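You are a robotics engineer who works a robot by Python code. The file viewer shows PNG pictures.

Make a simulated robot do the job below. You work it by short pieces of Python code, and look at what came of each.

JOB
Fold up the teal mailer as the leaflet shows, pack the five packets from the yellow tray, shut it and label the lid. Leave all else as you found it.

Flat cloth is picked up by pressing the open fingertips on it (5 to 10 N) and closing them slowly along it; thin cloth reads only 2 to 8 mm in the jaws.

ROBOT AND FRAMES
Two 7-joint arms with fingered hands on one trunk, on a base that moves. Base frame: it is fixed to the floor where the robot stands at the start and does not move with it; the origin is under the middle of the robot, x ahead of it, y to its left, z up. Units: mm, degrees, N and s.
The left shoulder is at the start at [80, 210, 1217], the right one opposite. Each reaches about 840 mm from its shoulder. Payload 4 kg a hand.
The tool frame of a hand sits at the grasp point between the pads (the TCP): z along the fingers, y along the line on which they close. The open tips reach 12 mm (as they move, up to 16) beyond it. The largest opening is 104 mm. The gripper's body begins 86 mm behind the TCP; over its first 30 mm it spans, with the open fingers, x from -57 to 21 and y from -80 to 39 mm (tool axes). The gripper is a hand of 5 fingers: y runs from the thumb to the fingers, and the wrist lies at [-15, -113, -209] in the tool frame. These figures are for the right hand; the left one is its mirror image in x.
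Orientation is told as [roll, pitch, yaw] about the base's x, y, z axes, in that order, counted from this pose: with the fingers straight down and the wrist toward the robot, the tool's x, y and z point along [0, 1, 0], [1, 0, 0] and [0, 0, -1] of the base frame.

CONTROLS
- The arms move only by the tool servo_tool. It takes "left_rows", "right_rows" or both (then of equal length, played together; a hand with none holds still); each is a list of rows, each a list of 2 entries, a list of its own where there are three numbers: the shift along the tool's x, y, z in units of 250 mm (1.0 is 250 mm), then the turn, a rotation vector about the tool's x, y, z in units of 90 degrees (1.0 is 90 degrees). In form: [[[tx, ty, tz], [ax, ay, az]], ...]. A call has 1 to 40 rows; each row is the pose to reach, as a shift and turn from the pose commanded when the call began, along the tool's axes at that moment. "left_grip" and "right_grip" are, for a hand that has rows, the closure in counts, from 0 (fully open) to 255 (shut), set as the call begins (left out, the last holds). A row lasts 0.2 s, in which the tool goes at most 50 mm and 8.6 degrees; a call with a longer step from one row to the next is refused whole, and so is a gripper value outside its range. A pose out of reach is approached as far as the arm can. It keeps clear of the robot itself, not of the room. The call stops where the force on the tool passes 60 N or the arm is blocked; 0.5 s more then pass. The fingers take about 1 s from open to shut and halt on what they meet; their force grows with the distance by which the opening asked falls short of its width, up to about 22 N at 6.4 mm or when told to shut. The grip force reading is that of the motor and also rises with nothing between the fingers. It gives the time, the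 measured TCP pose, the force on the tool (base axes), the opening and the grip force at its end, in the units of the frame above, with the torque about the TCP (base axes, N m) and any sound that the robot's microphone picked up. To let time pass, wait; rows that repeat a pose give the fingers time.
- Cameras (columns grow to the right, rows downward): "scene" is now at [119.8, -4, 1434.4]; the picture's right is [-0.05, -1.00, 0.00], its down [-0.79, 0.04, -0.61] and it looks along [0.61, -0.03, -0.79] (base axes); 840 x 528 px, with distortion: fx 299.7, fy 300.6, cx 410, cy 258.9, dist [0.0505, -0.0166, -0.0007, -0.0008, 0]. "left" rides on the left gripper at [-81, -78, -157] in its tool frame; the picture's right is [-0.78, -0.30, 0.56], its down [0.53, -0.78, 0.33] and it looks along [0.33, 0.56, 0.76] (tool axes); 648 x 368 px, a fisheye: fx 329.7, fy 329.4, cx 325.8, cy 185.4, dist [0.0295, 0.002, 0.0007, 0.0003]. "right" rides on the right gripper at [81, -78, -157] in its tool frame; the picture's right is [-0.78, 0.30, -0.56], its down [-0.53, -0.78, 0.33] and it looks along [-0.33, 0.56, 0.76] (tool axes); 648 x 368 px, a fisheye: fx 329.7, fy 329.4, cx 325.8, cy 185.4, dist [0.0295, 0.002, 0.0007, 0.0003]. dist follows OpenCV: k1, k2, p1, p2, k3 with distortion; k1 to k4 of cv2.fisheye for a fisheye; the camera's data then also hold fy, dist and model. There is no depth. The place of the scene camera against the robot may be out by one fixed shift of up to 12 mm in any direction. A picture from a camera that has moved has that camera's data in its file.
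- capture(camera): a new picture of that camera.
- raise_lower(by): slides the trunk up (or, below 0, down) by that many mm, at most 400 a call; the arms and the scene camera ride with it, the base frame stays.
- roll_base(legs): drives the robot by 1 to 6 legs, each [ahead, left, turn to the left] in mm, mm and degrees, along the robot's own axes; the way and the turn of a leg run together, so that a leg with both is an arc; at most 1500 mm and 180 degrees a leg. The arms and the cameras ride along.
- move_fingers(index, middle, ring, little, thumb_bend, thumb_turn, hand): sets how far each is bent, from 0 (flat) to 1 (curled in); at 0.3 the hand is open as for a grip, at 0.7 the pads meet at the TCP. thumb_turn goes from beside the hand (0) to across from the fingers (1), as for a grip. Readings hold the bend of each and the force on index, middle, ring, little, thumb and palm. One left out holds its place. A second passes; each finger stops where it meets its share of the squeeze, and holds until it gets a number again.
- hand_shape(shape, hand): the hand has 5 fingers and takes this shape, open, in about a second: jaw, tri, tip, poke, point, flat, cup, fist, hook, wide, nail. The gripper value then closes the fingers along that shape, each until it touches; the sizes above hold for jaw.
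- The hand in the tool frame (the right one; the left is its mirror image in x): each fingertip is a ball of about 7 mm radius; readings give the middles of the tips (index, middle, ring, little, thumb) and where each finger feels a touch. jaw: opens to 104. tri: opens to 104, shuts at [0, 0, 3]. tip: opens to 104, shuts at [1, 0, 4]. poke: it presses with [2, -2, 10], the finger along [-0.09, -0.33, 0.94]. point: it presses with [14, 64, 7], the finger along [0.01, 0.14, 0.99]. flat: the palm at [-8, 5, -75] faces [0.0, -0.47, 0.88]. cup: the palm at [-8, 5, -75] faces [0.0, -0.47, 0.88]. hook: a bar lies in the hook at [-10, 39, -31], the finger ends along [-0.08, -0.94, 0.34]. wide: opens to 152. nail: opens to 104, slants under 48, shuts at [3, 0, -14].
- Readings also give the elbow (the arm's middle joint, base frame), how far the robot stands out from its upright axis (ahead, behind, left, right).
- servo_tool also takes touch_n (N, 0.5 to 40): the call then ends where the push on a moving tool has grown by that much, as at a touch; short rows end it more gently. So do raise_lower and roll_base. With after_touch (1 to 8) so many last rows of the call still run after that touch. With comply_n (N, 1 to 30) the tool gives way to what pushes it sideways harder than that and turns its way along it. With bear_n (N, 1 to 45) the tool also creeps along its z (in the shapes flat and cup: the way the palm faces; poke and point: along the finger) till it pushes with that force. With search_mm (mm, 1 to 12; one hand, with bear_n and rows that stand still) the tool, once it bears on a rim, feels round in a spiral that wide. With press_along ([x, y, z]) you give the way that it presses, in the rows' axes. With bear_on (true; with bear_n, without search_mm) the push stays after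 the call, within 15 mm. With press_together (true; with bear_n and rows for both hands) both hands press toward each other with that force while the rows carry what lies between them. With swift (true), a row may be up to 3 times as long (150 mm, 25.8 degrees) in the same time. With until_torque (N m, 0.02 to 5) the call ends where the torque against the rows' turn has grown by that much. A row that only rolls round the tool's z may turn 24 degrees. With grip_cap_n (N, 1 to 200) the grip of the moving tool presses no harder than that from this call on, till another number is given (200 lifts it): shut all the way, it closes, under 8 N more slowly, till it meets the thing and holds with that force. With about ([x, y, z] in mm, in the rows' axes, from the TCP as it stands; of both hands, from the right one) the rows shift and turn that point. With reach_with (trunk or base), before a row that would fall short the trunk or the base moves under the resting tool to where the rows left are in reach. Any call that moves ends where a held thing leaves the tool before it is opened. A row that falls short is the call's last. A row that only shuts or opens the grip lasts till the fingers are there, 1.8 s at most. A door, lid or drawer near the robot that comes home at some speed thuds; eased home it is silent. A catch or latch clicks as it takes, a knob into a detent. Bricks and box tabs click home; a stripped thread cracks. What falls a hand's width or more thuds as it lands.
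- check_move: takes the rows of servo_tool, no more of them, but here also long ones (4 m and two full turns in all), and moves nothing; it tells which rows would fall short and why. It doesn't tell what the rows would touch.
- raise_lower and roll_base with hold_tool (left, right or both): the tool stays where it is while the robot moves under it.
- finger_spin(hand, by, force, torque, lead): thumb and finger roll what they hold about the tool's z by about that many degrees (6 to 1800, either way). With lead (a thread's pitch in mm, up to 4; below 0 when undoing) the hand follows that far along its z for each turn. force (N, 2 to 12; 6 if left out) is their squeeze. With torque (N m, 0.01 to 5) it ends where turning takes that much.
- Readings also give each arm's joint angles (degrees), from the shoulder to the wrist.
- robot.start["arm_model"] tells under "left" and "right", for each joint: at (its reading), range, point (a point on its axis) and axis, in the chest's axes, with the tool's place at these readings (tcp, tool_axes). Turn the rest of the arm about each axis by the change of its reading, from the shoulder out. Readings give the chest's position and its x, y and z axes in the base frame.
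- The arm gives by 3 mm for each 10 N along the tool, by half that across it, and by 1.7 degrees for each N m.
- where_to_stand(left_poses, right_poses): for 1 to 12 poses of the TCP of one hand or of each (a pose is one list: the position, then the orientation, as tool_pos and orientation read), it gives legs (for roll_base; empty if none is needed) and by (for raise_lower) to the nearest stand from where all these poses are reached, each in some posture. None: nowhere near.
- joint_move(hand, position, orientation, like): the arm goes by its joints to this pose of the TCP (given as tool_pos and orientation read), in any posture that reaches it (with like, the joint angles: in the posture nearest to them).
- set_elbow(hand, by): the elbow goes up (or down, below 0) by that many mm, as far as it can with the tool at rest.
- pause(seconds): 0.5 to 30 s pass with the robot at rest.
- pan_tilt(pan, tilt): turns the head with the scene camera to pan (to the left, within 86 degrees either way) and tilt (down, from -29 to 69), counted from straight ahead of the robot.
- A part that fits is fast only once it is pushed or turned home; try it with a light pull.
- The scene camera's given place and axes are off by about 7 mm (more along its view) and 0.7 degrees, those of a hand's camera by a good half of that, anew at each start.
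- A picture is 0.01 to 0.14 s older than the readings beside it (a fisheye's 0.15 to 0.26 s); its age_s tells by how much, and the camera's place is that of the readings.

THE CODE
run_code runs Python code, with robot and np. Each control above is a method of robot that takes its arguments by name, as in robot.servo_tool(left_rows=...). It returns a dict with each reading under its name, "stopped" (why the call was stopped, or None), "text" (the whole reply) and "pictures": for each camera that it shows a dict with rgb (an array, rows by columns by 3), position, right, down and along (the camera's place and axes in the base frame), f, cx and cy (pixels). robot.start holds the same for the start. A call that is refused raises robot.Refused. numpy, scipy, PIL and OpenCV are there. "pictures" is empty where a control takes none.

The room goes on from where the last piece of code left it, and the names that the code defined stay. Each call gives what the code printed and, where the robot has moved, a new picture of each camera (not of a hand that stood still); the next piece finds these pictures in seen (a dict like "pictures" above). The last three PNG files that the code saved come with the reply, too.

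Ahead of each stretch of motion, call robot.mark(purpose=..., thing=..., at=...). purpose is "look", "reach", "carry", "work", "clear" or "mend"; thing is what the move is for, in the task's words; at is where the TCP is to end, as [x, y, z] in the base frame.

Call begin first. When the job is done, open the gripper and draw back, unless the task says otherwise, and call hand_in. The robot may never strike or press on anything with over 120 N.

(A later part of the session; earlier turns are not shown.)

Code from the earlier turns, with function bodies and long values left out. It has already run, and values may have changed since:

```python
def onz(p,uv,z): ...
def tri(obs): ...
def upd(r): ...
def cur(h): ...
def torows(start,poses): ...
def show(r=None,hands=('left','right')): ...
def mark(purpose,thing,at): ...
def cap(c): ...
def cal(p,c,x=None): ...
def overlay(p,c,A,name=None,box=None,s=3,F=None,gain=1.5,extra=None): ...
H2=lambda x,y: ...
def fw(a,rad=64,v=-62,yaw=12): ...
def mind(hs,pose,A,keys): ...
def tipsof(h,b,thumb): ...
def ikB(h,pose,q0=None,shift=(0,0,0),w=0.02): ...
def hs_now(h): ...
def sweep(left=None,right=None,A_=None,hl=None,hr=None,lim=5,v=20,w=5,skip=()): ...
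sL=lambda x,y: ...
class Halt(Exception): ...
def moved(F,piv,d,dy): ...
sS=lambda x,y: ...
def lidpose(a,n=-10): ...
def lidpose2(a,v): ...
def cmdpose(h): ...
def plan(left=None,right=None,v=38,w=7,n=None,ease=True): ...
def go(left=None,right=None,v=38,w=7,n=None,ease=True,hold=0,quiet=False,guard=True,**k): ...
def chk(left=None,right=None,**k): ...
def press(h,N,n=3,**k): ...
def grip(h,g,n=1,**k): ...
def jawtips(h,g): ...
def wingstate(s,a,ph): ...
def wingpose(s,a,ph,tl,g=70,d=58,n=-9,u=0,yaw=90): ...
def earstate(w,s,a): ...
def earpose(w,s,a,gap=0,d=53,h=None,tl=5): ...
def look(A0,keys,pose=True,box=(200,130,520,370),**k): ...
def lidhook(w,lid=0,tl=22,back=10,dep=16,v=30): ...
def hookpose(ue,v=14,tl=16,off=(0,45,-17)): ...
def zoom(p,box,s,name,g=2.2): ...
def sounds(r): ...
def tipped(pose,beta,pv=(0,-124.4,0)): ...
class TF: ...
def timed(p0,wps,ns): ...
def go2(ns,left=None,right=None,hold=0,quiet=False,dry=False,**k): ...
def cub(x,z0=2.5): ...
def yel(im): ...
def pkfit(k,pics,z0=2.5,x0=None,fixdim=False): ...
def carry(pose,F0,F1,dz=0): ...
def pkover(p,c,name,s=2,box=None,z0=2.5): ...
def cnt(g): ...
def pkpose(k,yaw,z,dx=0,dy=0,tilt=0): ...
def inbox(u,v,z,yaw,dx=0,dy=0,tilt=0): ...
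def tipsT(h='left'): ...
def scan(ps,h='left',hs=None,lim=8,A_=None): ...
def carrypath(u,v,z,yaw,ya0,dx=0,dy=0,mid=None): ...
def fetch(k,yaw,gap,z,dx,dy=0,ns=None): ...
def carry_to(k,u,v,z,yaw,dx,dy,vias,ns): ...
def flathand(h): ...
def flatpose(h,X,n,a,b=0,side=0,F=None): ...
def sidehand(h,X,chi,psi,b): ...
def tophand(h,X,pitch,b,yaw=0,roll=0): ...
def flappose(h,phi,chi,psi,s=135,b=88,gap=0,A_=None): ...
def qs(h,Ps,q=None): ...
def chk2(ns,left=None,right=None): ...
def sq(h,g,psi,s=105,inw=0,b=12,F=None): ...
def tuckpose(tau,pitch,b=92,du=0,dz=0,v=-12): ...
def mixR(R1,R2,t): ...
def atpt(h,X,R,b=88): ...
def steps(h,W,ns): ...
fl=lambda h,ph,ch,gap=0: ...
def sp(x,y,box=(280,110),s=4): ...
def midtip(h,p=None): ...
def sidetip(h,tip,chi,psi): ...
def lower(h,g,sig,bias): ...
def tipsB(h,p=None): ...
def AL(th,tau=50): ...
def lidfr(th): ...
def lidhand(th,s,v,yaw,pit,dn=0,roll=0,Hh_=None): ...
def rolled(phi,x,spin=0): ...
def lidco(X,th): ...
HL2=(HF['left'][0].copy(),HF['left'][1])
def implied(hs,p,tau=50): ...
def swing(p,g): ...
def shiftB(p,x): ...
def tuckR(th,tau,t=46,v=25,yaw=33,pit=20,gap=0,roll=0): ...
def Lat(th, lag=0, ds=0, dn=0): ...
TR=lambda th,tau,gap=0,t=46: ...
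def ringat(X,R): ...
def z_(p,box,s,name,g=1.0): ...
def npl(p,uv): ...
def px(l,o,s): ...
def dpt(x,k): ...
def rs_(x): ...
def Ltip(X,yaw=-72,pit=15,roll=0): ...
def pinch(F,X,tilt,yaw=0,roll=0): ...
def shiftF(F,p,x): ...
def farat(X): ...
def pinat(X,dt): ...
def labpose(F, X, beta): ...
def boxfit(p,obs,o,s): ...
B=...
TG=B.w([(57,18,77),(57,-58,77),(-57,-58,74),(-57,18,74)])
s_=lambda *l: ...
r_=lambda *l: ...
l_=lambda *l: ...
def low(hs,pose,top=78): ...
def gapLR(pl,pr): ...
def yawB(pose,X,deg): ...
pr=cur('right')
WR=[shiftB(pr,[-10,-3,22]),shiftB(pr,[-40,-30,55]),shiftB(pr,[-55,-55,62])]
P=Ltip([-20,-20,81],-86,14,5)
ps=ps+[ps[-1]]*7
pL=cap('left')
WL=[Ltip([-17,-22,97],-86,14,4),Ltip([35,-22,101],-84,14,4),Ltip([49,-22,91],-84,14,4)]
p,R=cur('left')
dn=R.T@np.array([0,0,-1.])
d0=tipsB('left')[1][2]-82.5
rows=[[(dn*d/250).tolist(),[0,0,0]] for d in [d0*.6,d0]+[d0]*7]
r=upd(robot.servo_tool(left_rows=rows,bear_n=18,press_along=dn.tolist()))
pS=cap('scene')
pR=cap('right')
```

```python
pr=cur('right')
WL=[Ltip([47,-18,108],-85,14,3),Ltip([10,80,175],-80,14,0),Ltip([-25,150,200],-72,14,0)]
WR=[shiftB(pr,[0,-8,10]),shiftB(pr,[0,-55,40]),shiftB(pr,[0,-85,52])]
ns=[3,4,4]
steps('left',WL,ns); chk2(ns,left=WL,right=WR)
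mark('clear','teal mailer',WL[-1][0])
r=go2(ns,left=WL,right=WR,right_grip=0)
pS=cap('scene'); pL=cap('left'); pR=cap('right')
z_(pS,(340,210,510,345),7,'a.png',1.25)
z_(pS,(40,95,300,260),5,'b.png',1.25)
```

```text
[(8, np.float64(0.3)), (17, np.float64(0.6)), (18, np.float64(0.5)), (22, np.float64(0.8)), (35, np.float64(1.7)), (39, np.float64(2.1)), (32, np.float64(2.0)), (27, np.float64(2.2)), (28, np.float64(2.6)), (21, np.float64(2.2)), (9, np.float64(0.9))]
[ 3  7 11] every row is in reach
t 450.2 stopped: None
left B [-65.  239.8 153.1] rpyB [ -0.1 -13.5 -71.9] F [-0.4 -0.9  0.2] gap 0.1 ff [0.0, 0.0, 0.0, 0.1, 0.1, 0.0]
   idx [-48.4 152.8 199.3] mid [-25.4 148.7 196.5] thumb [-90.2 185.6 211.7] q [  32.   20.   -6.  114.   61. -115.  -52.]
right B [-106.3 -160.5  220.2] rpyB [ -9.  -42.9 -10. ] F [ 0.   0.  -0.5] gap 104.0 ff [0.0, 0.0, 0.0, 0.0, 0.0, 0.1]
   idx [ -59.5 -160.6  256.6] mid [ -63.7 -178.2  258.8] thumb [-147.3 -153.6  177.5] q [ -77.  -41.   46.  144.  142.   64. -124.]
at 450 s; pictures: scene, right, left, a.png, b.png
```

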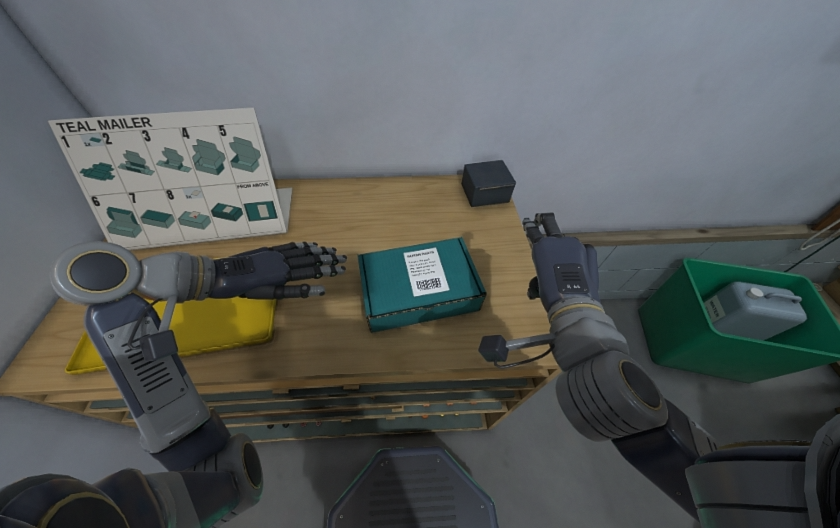

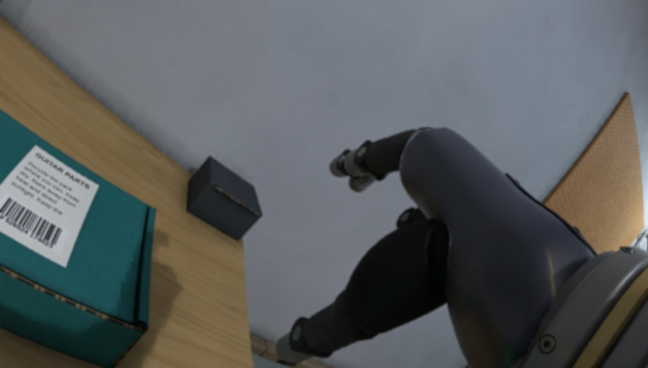

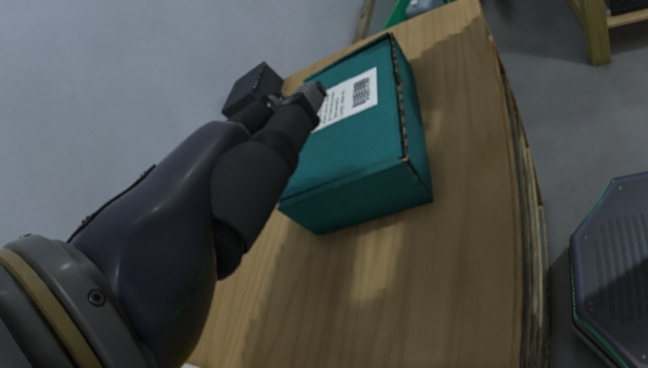

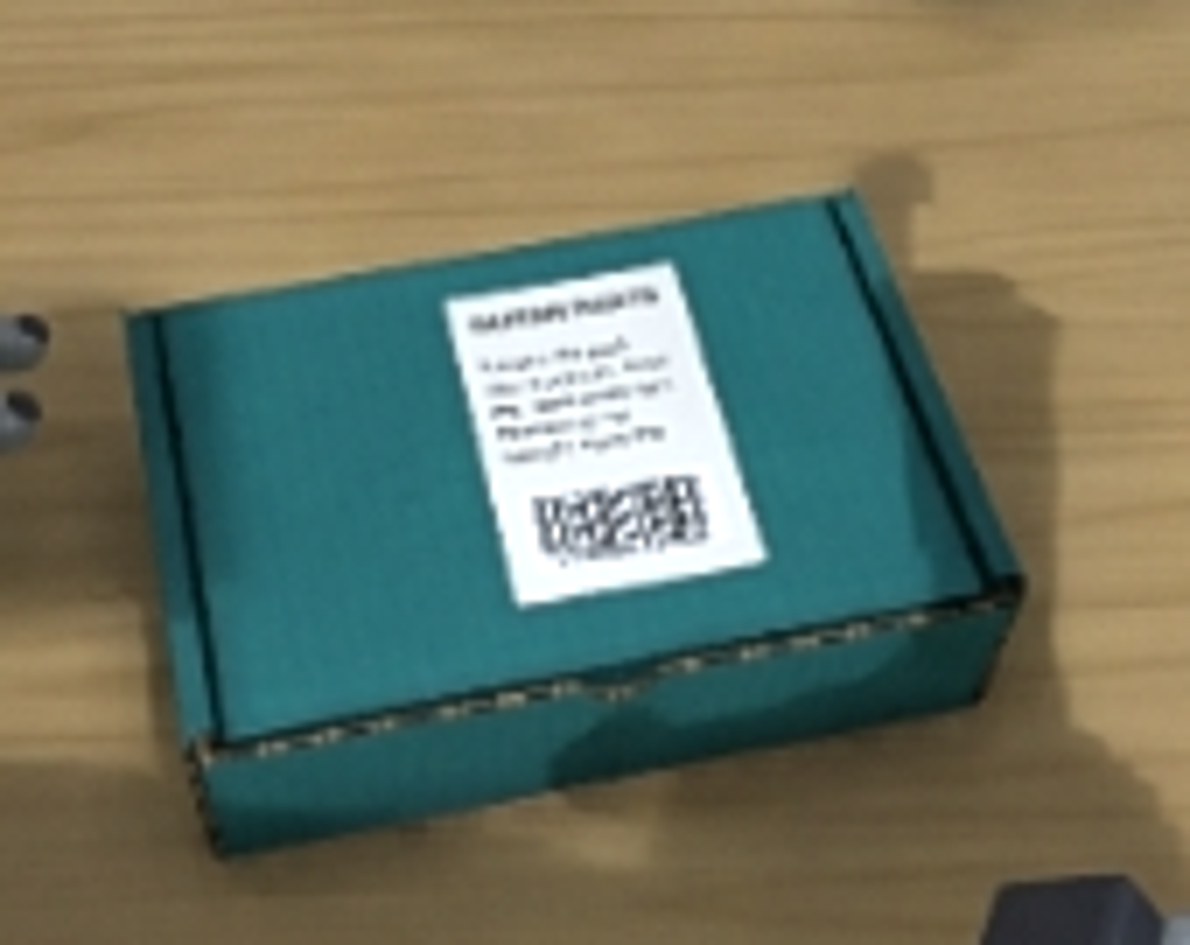

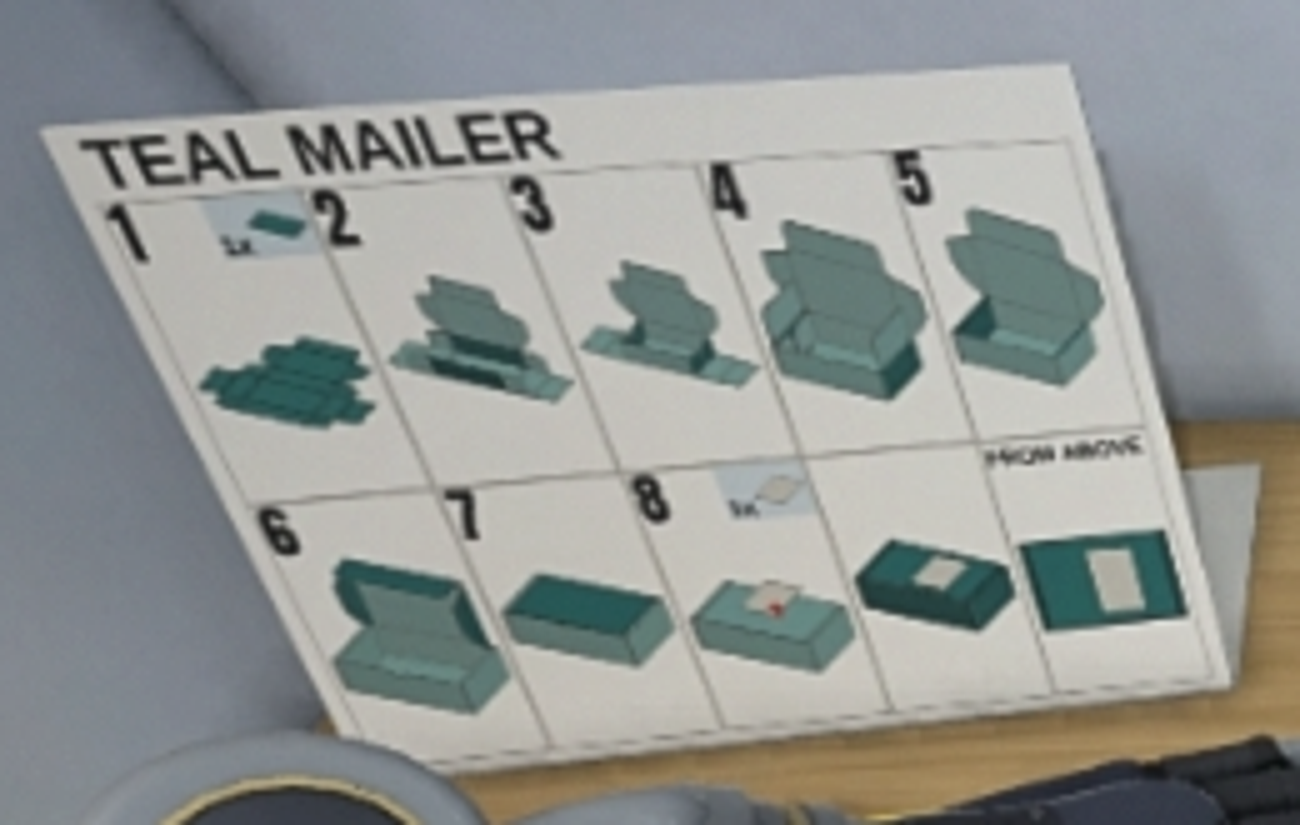

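```python
qS=cal(pS,'scene'); qL=cal(pL,'left'); qR=cal(pR,'right')
s_=lambda *l: px(l,(340,210),7)
lab=s_((443,299),(673,260),(769,558),(517,608)); bx=s_((122,312),(853,187),(1025,585),(190,755))
Z=lambda z:B.w([0,0,z])[2]
Lb=np.array([B.l(onz(qS,[uv],Z(z)))[0] for uv,z in zip(lab,(77.2,77.2,74.5,74.5))]); Bx=B.l(onz(qS,bx,Z(77.5)))
print(Lb,Bx,sep='\n'); print('label centre rel. box',Lb.mean(0)-Bx.mean(0))
d=(Lb[0]+Lb[1]-Lb[2]-Lb[3]); e=(Bx[0]+Bx[1]-Bx[2]-Bx[3]); print('skew',np.degrees(np.arctan2(d[1],d[0])-np.arctan2(e[1],e[0])))
for uvS,uvR in zip(lab[:3],[(34.5,145),(98.5,185),(66,267)]):
    X,e=tri([(qS,uvS),(qR,uvR)]); print(B.l(X),e)
z_(pR,(0,100,180,368),4,'a.png',1.5); z_(pL,(260,20,450,245),5,'b.png',1.6)
```

```text
[[ 62.4  24.2  77.2]
 [ 62.7 -53.7  77.2]
 [-53.5 -52.6  74.5]
 [-54.6  24.9  74.5]]
[[  78.6  127.3   77.5]
 [  80.9 -121.9   77.5]
 [ -79.8 -122.8   77.5]
 [ -83.2  124.6   77.5]]
label centre rel. box [  5.1 -16.1  -1.6]
skew -1.0986105737881218
[63.8 23.  76.6] [array([ 0.4, -0.4]), array([-1.2,  0.1])]
[ 60.8 -53.9  80.2] [array([ 0.3, -0.2]), array([-1. , -0.1])]
[-53.7 -53.3  76.2] [array([ 0.4, -0.4]), array([-1.6,  0.2])]
at 450 s; pictures: a.png, b.png
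```

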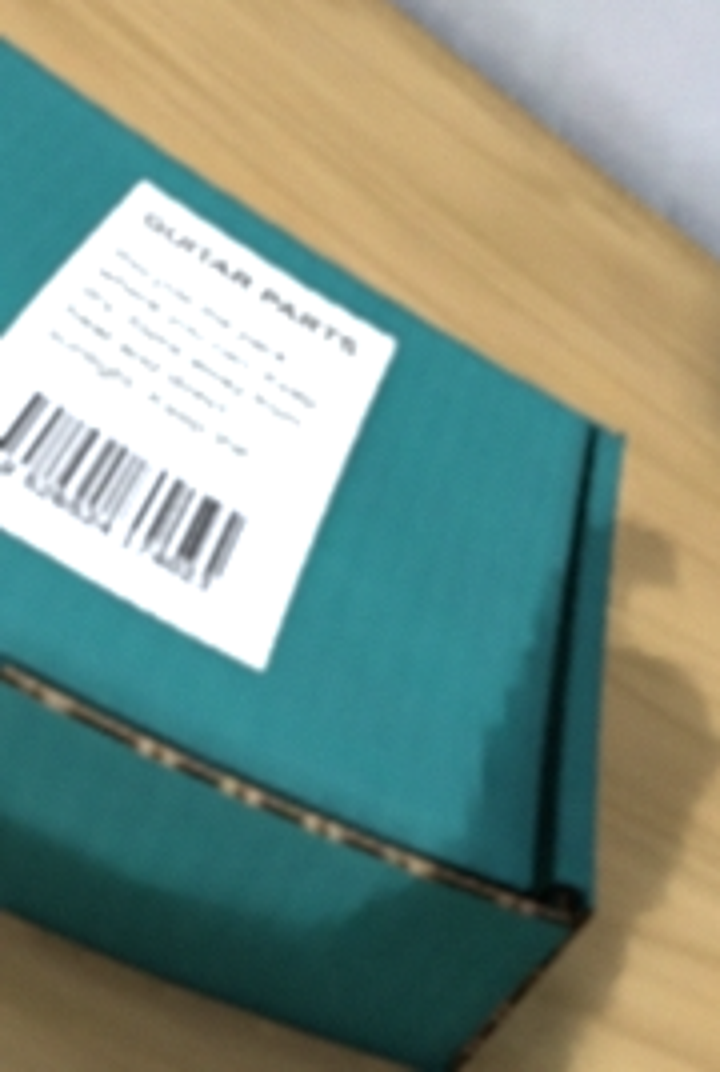

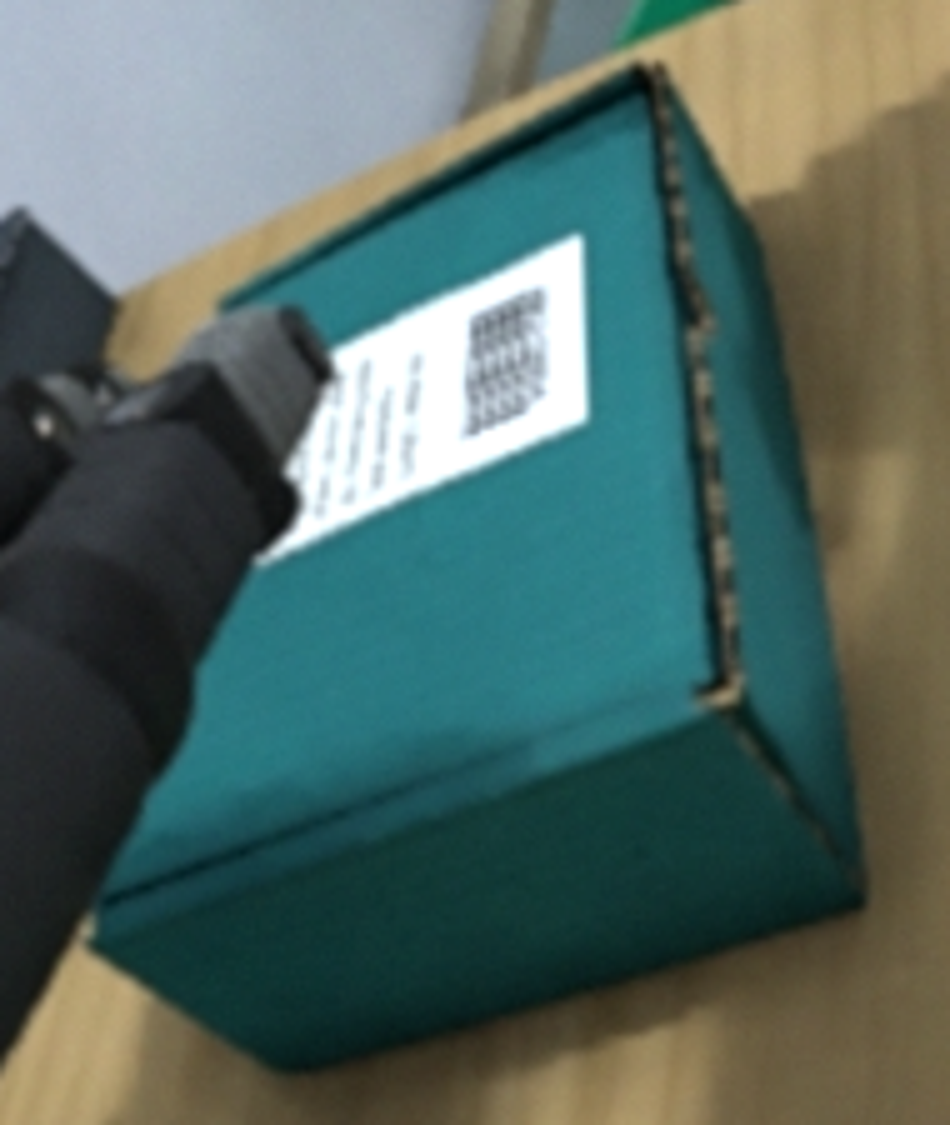

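Request:
hand_in()

```text
Handed in.
```

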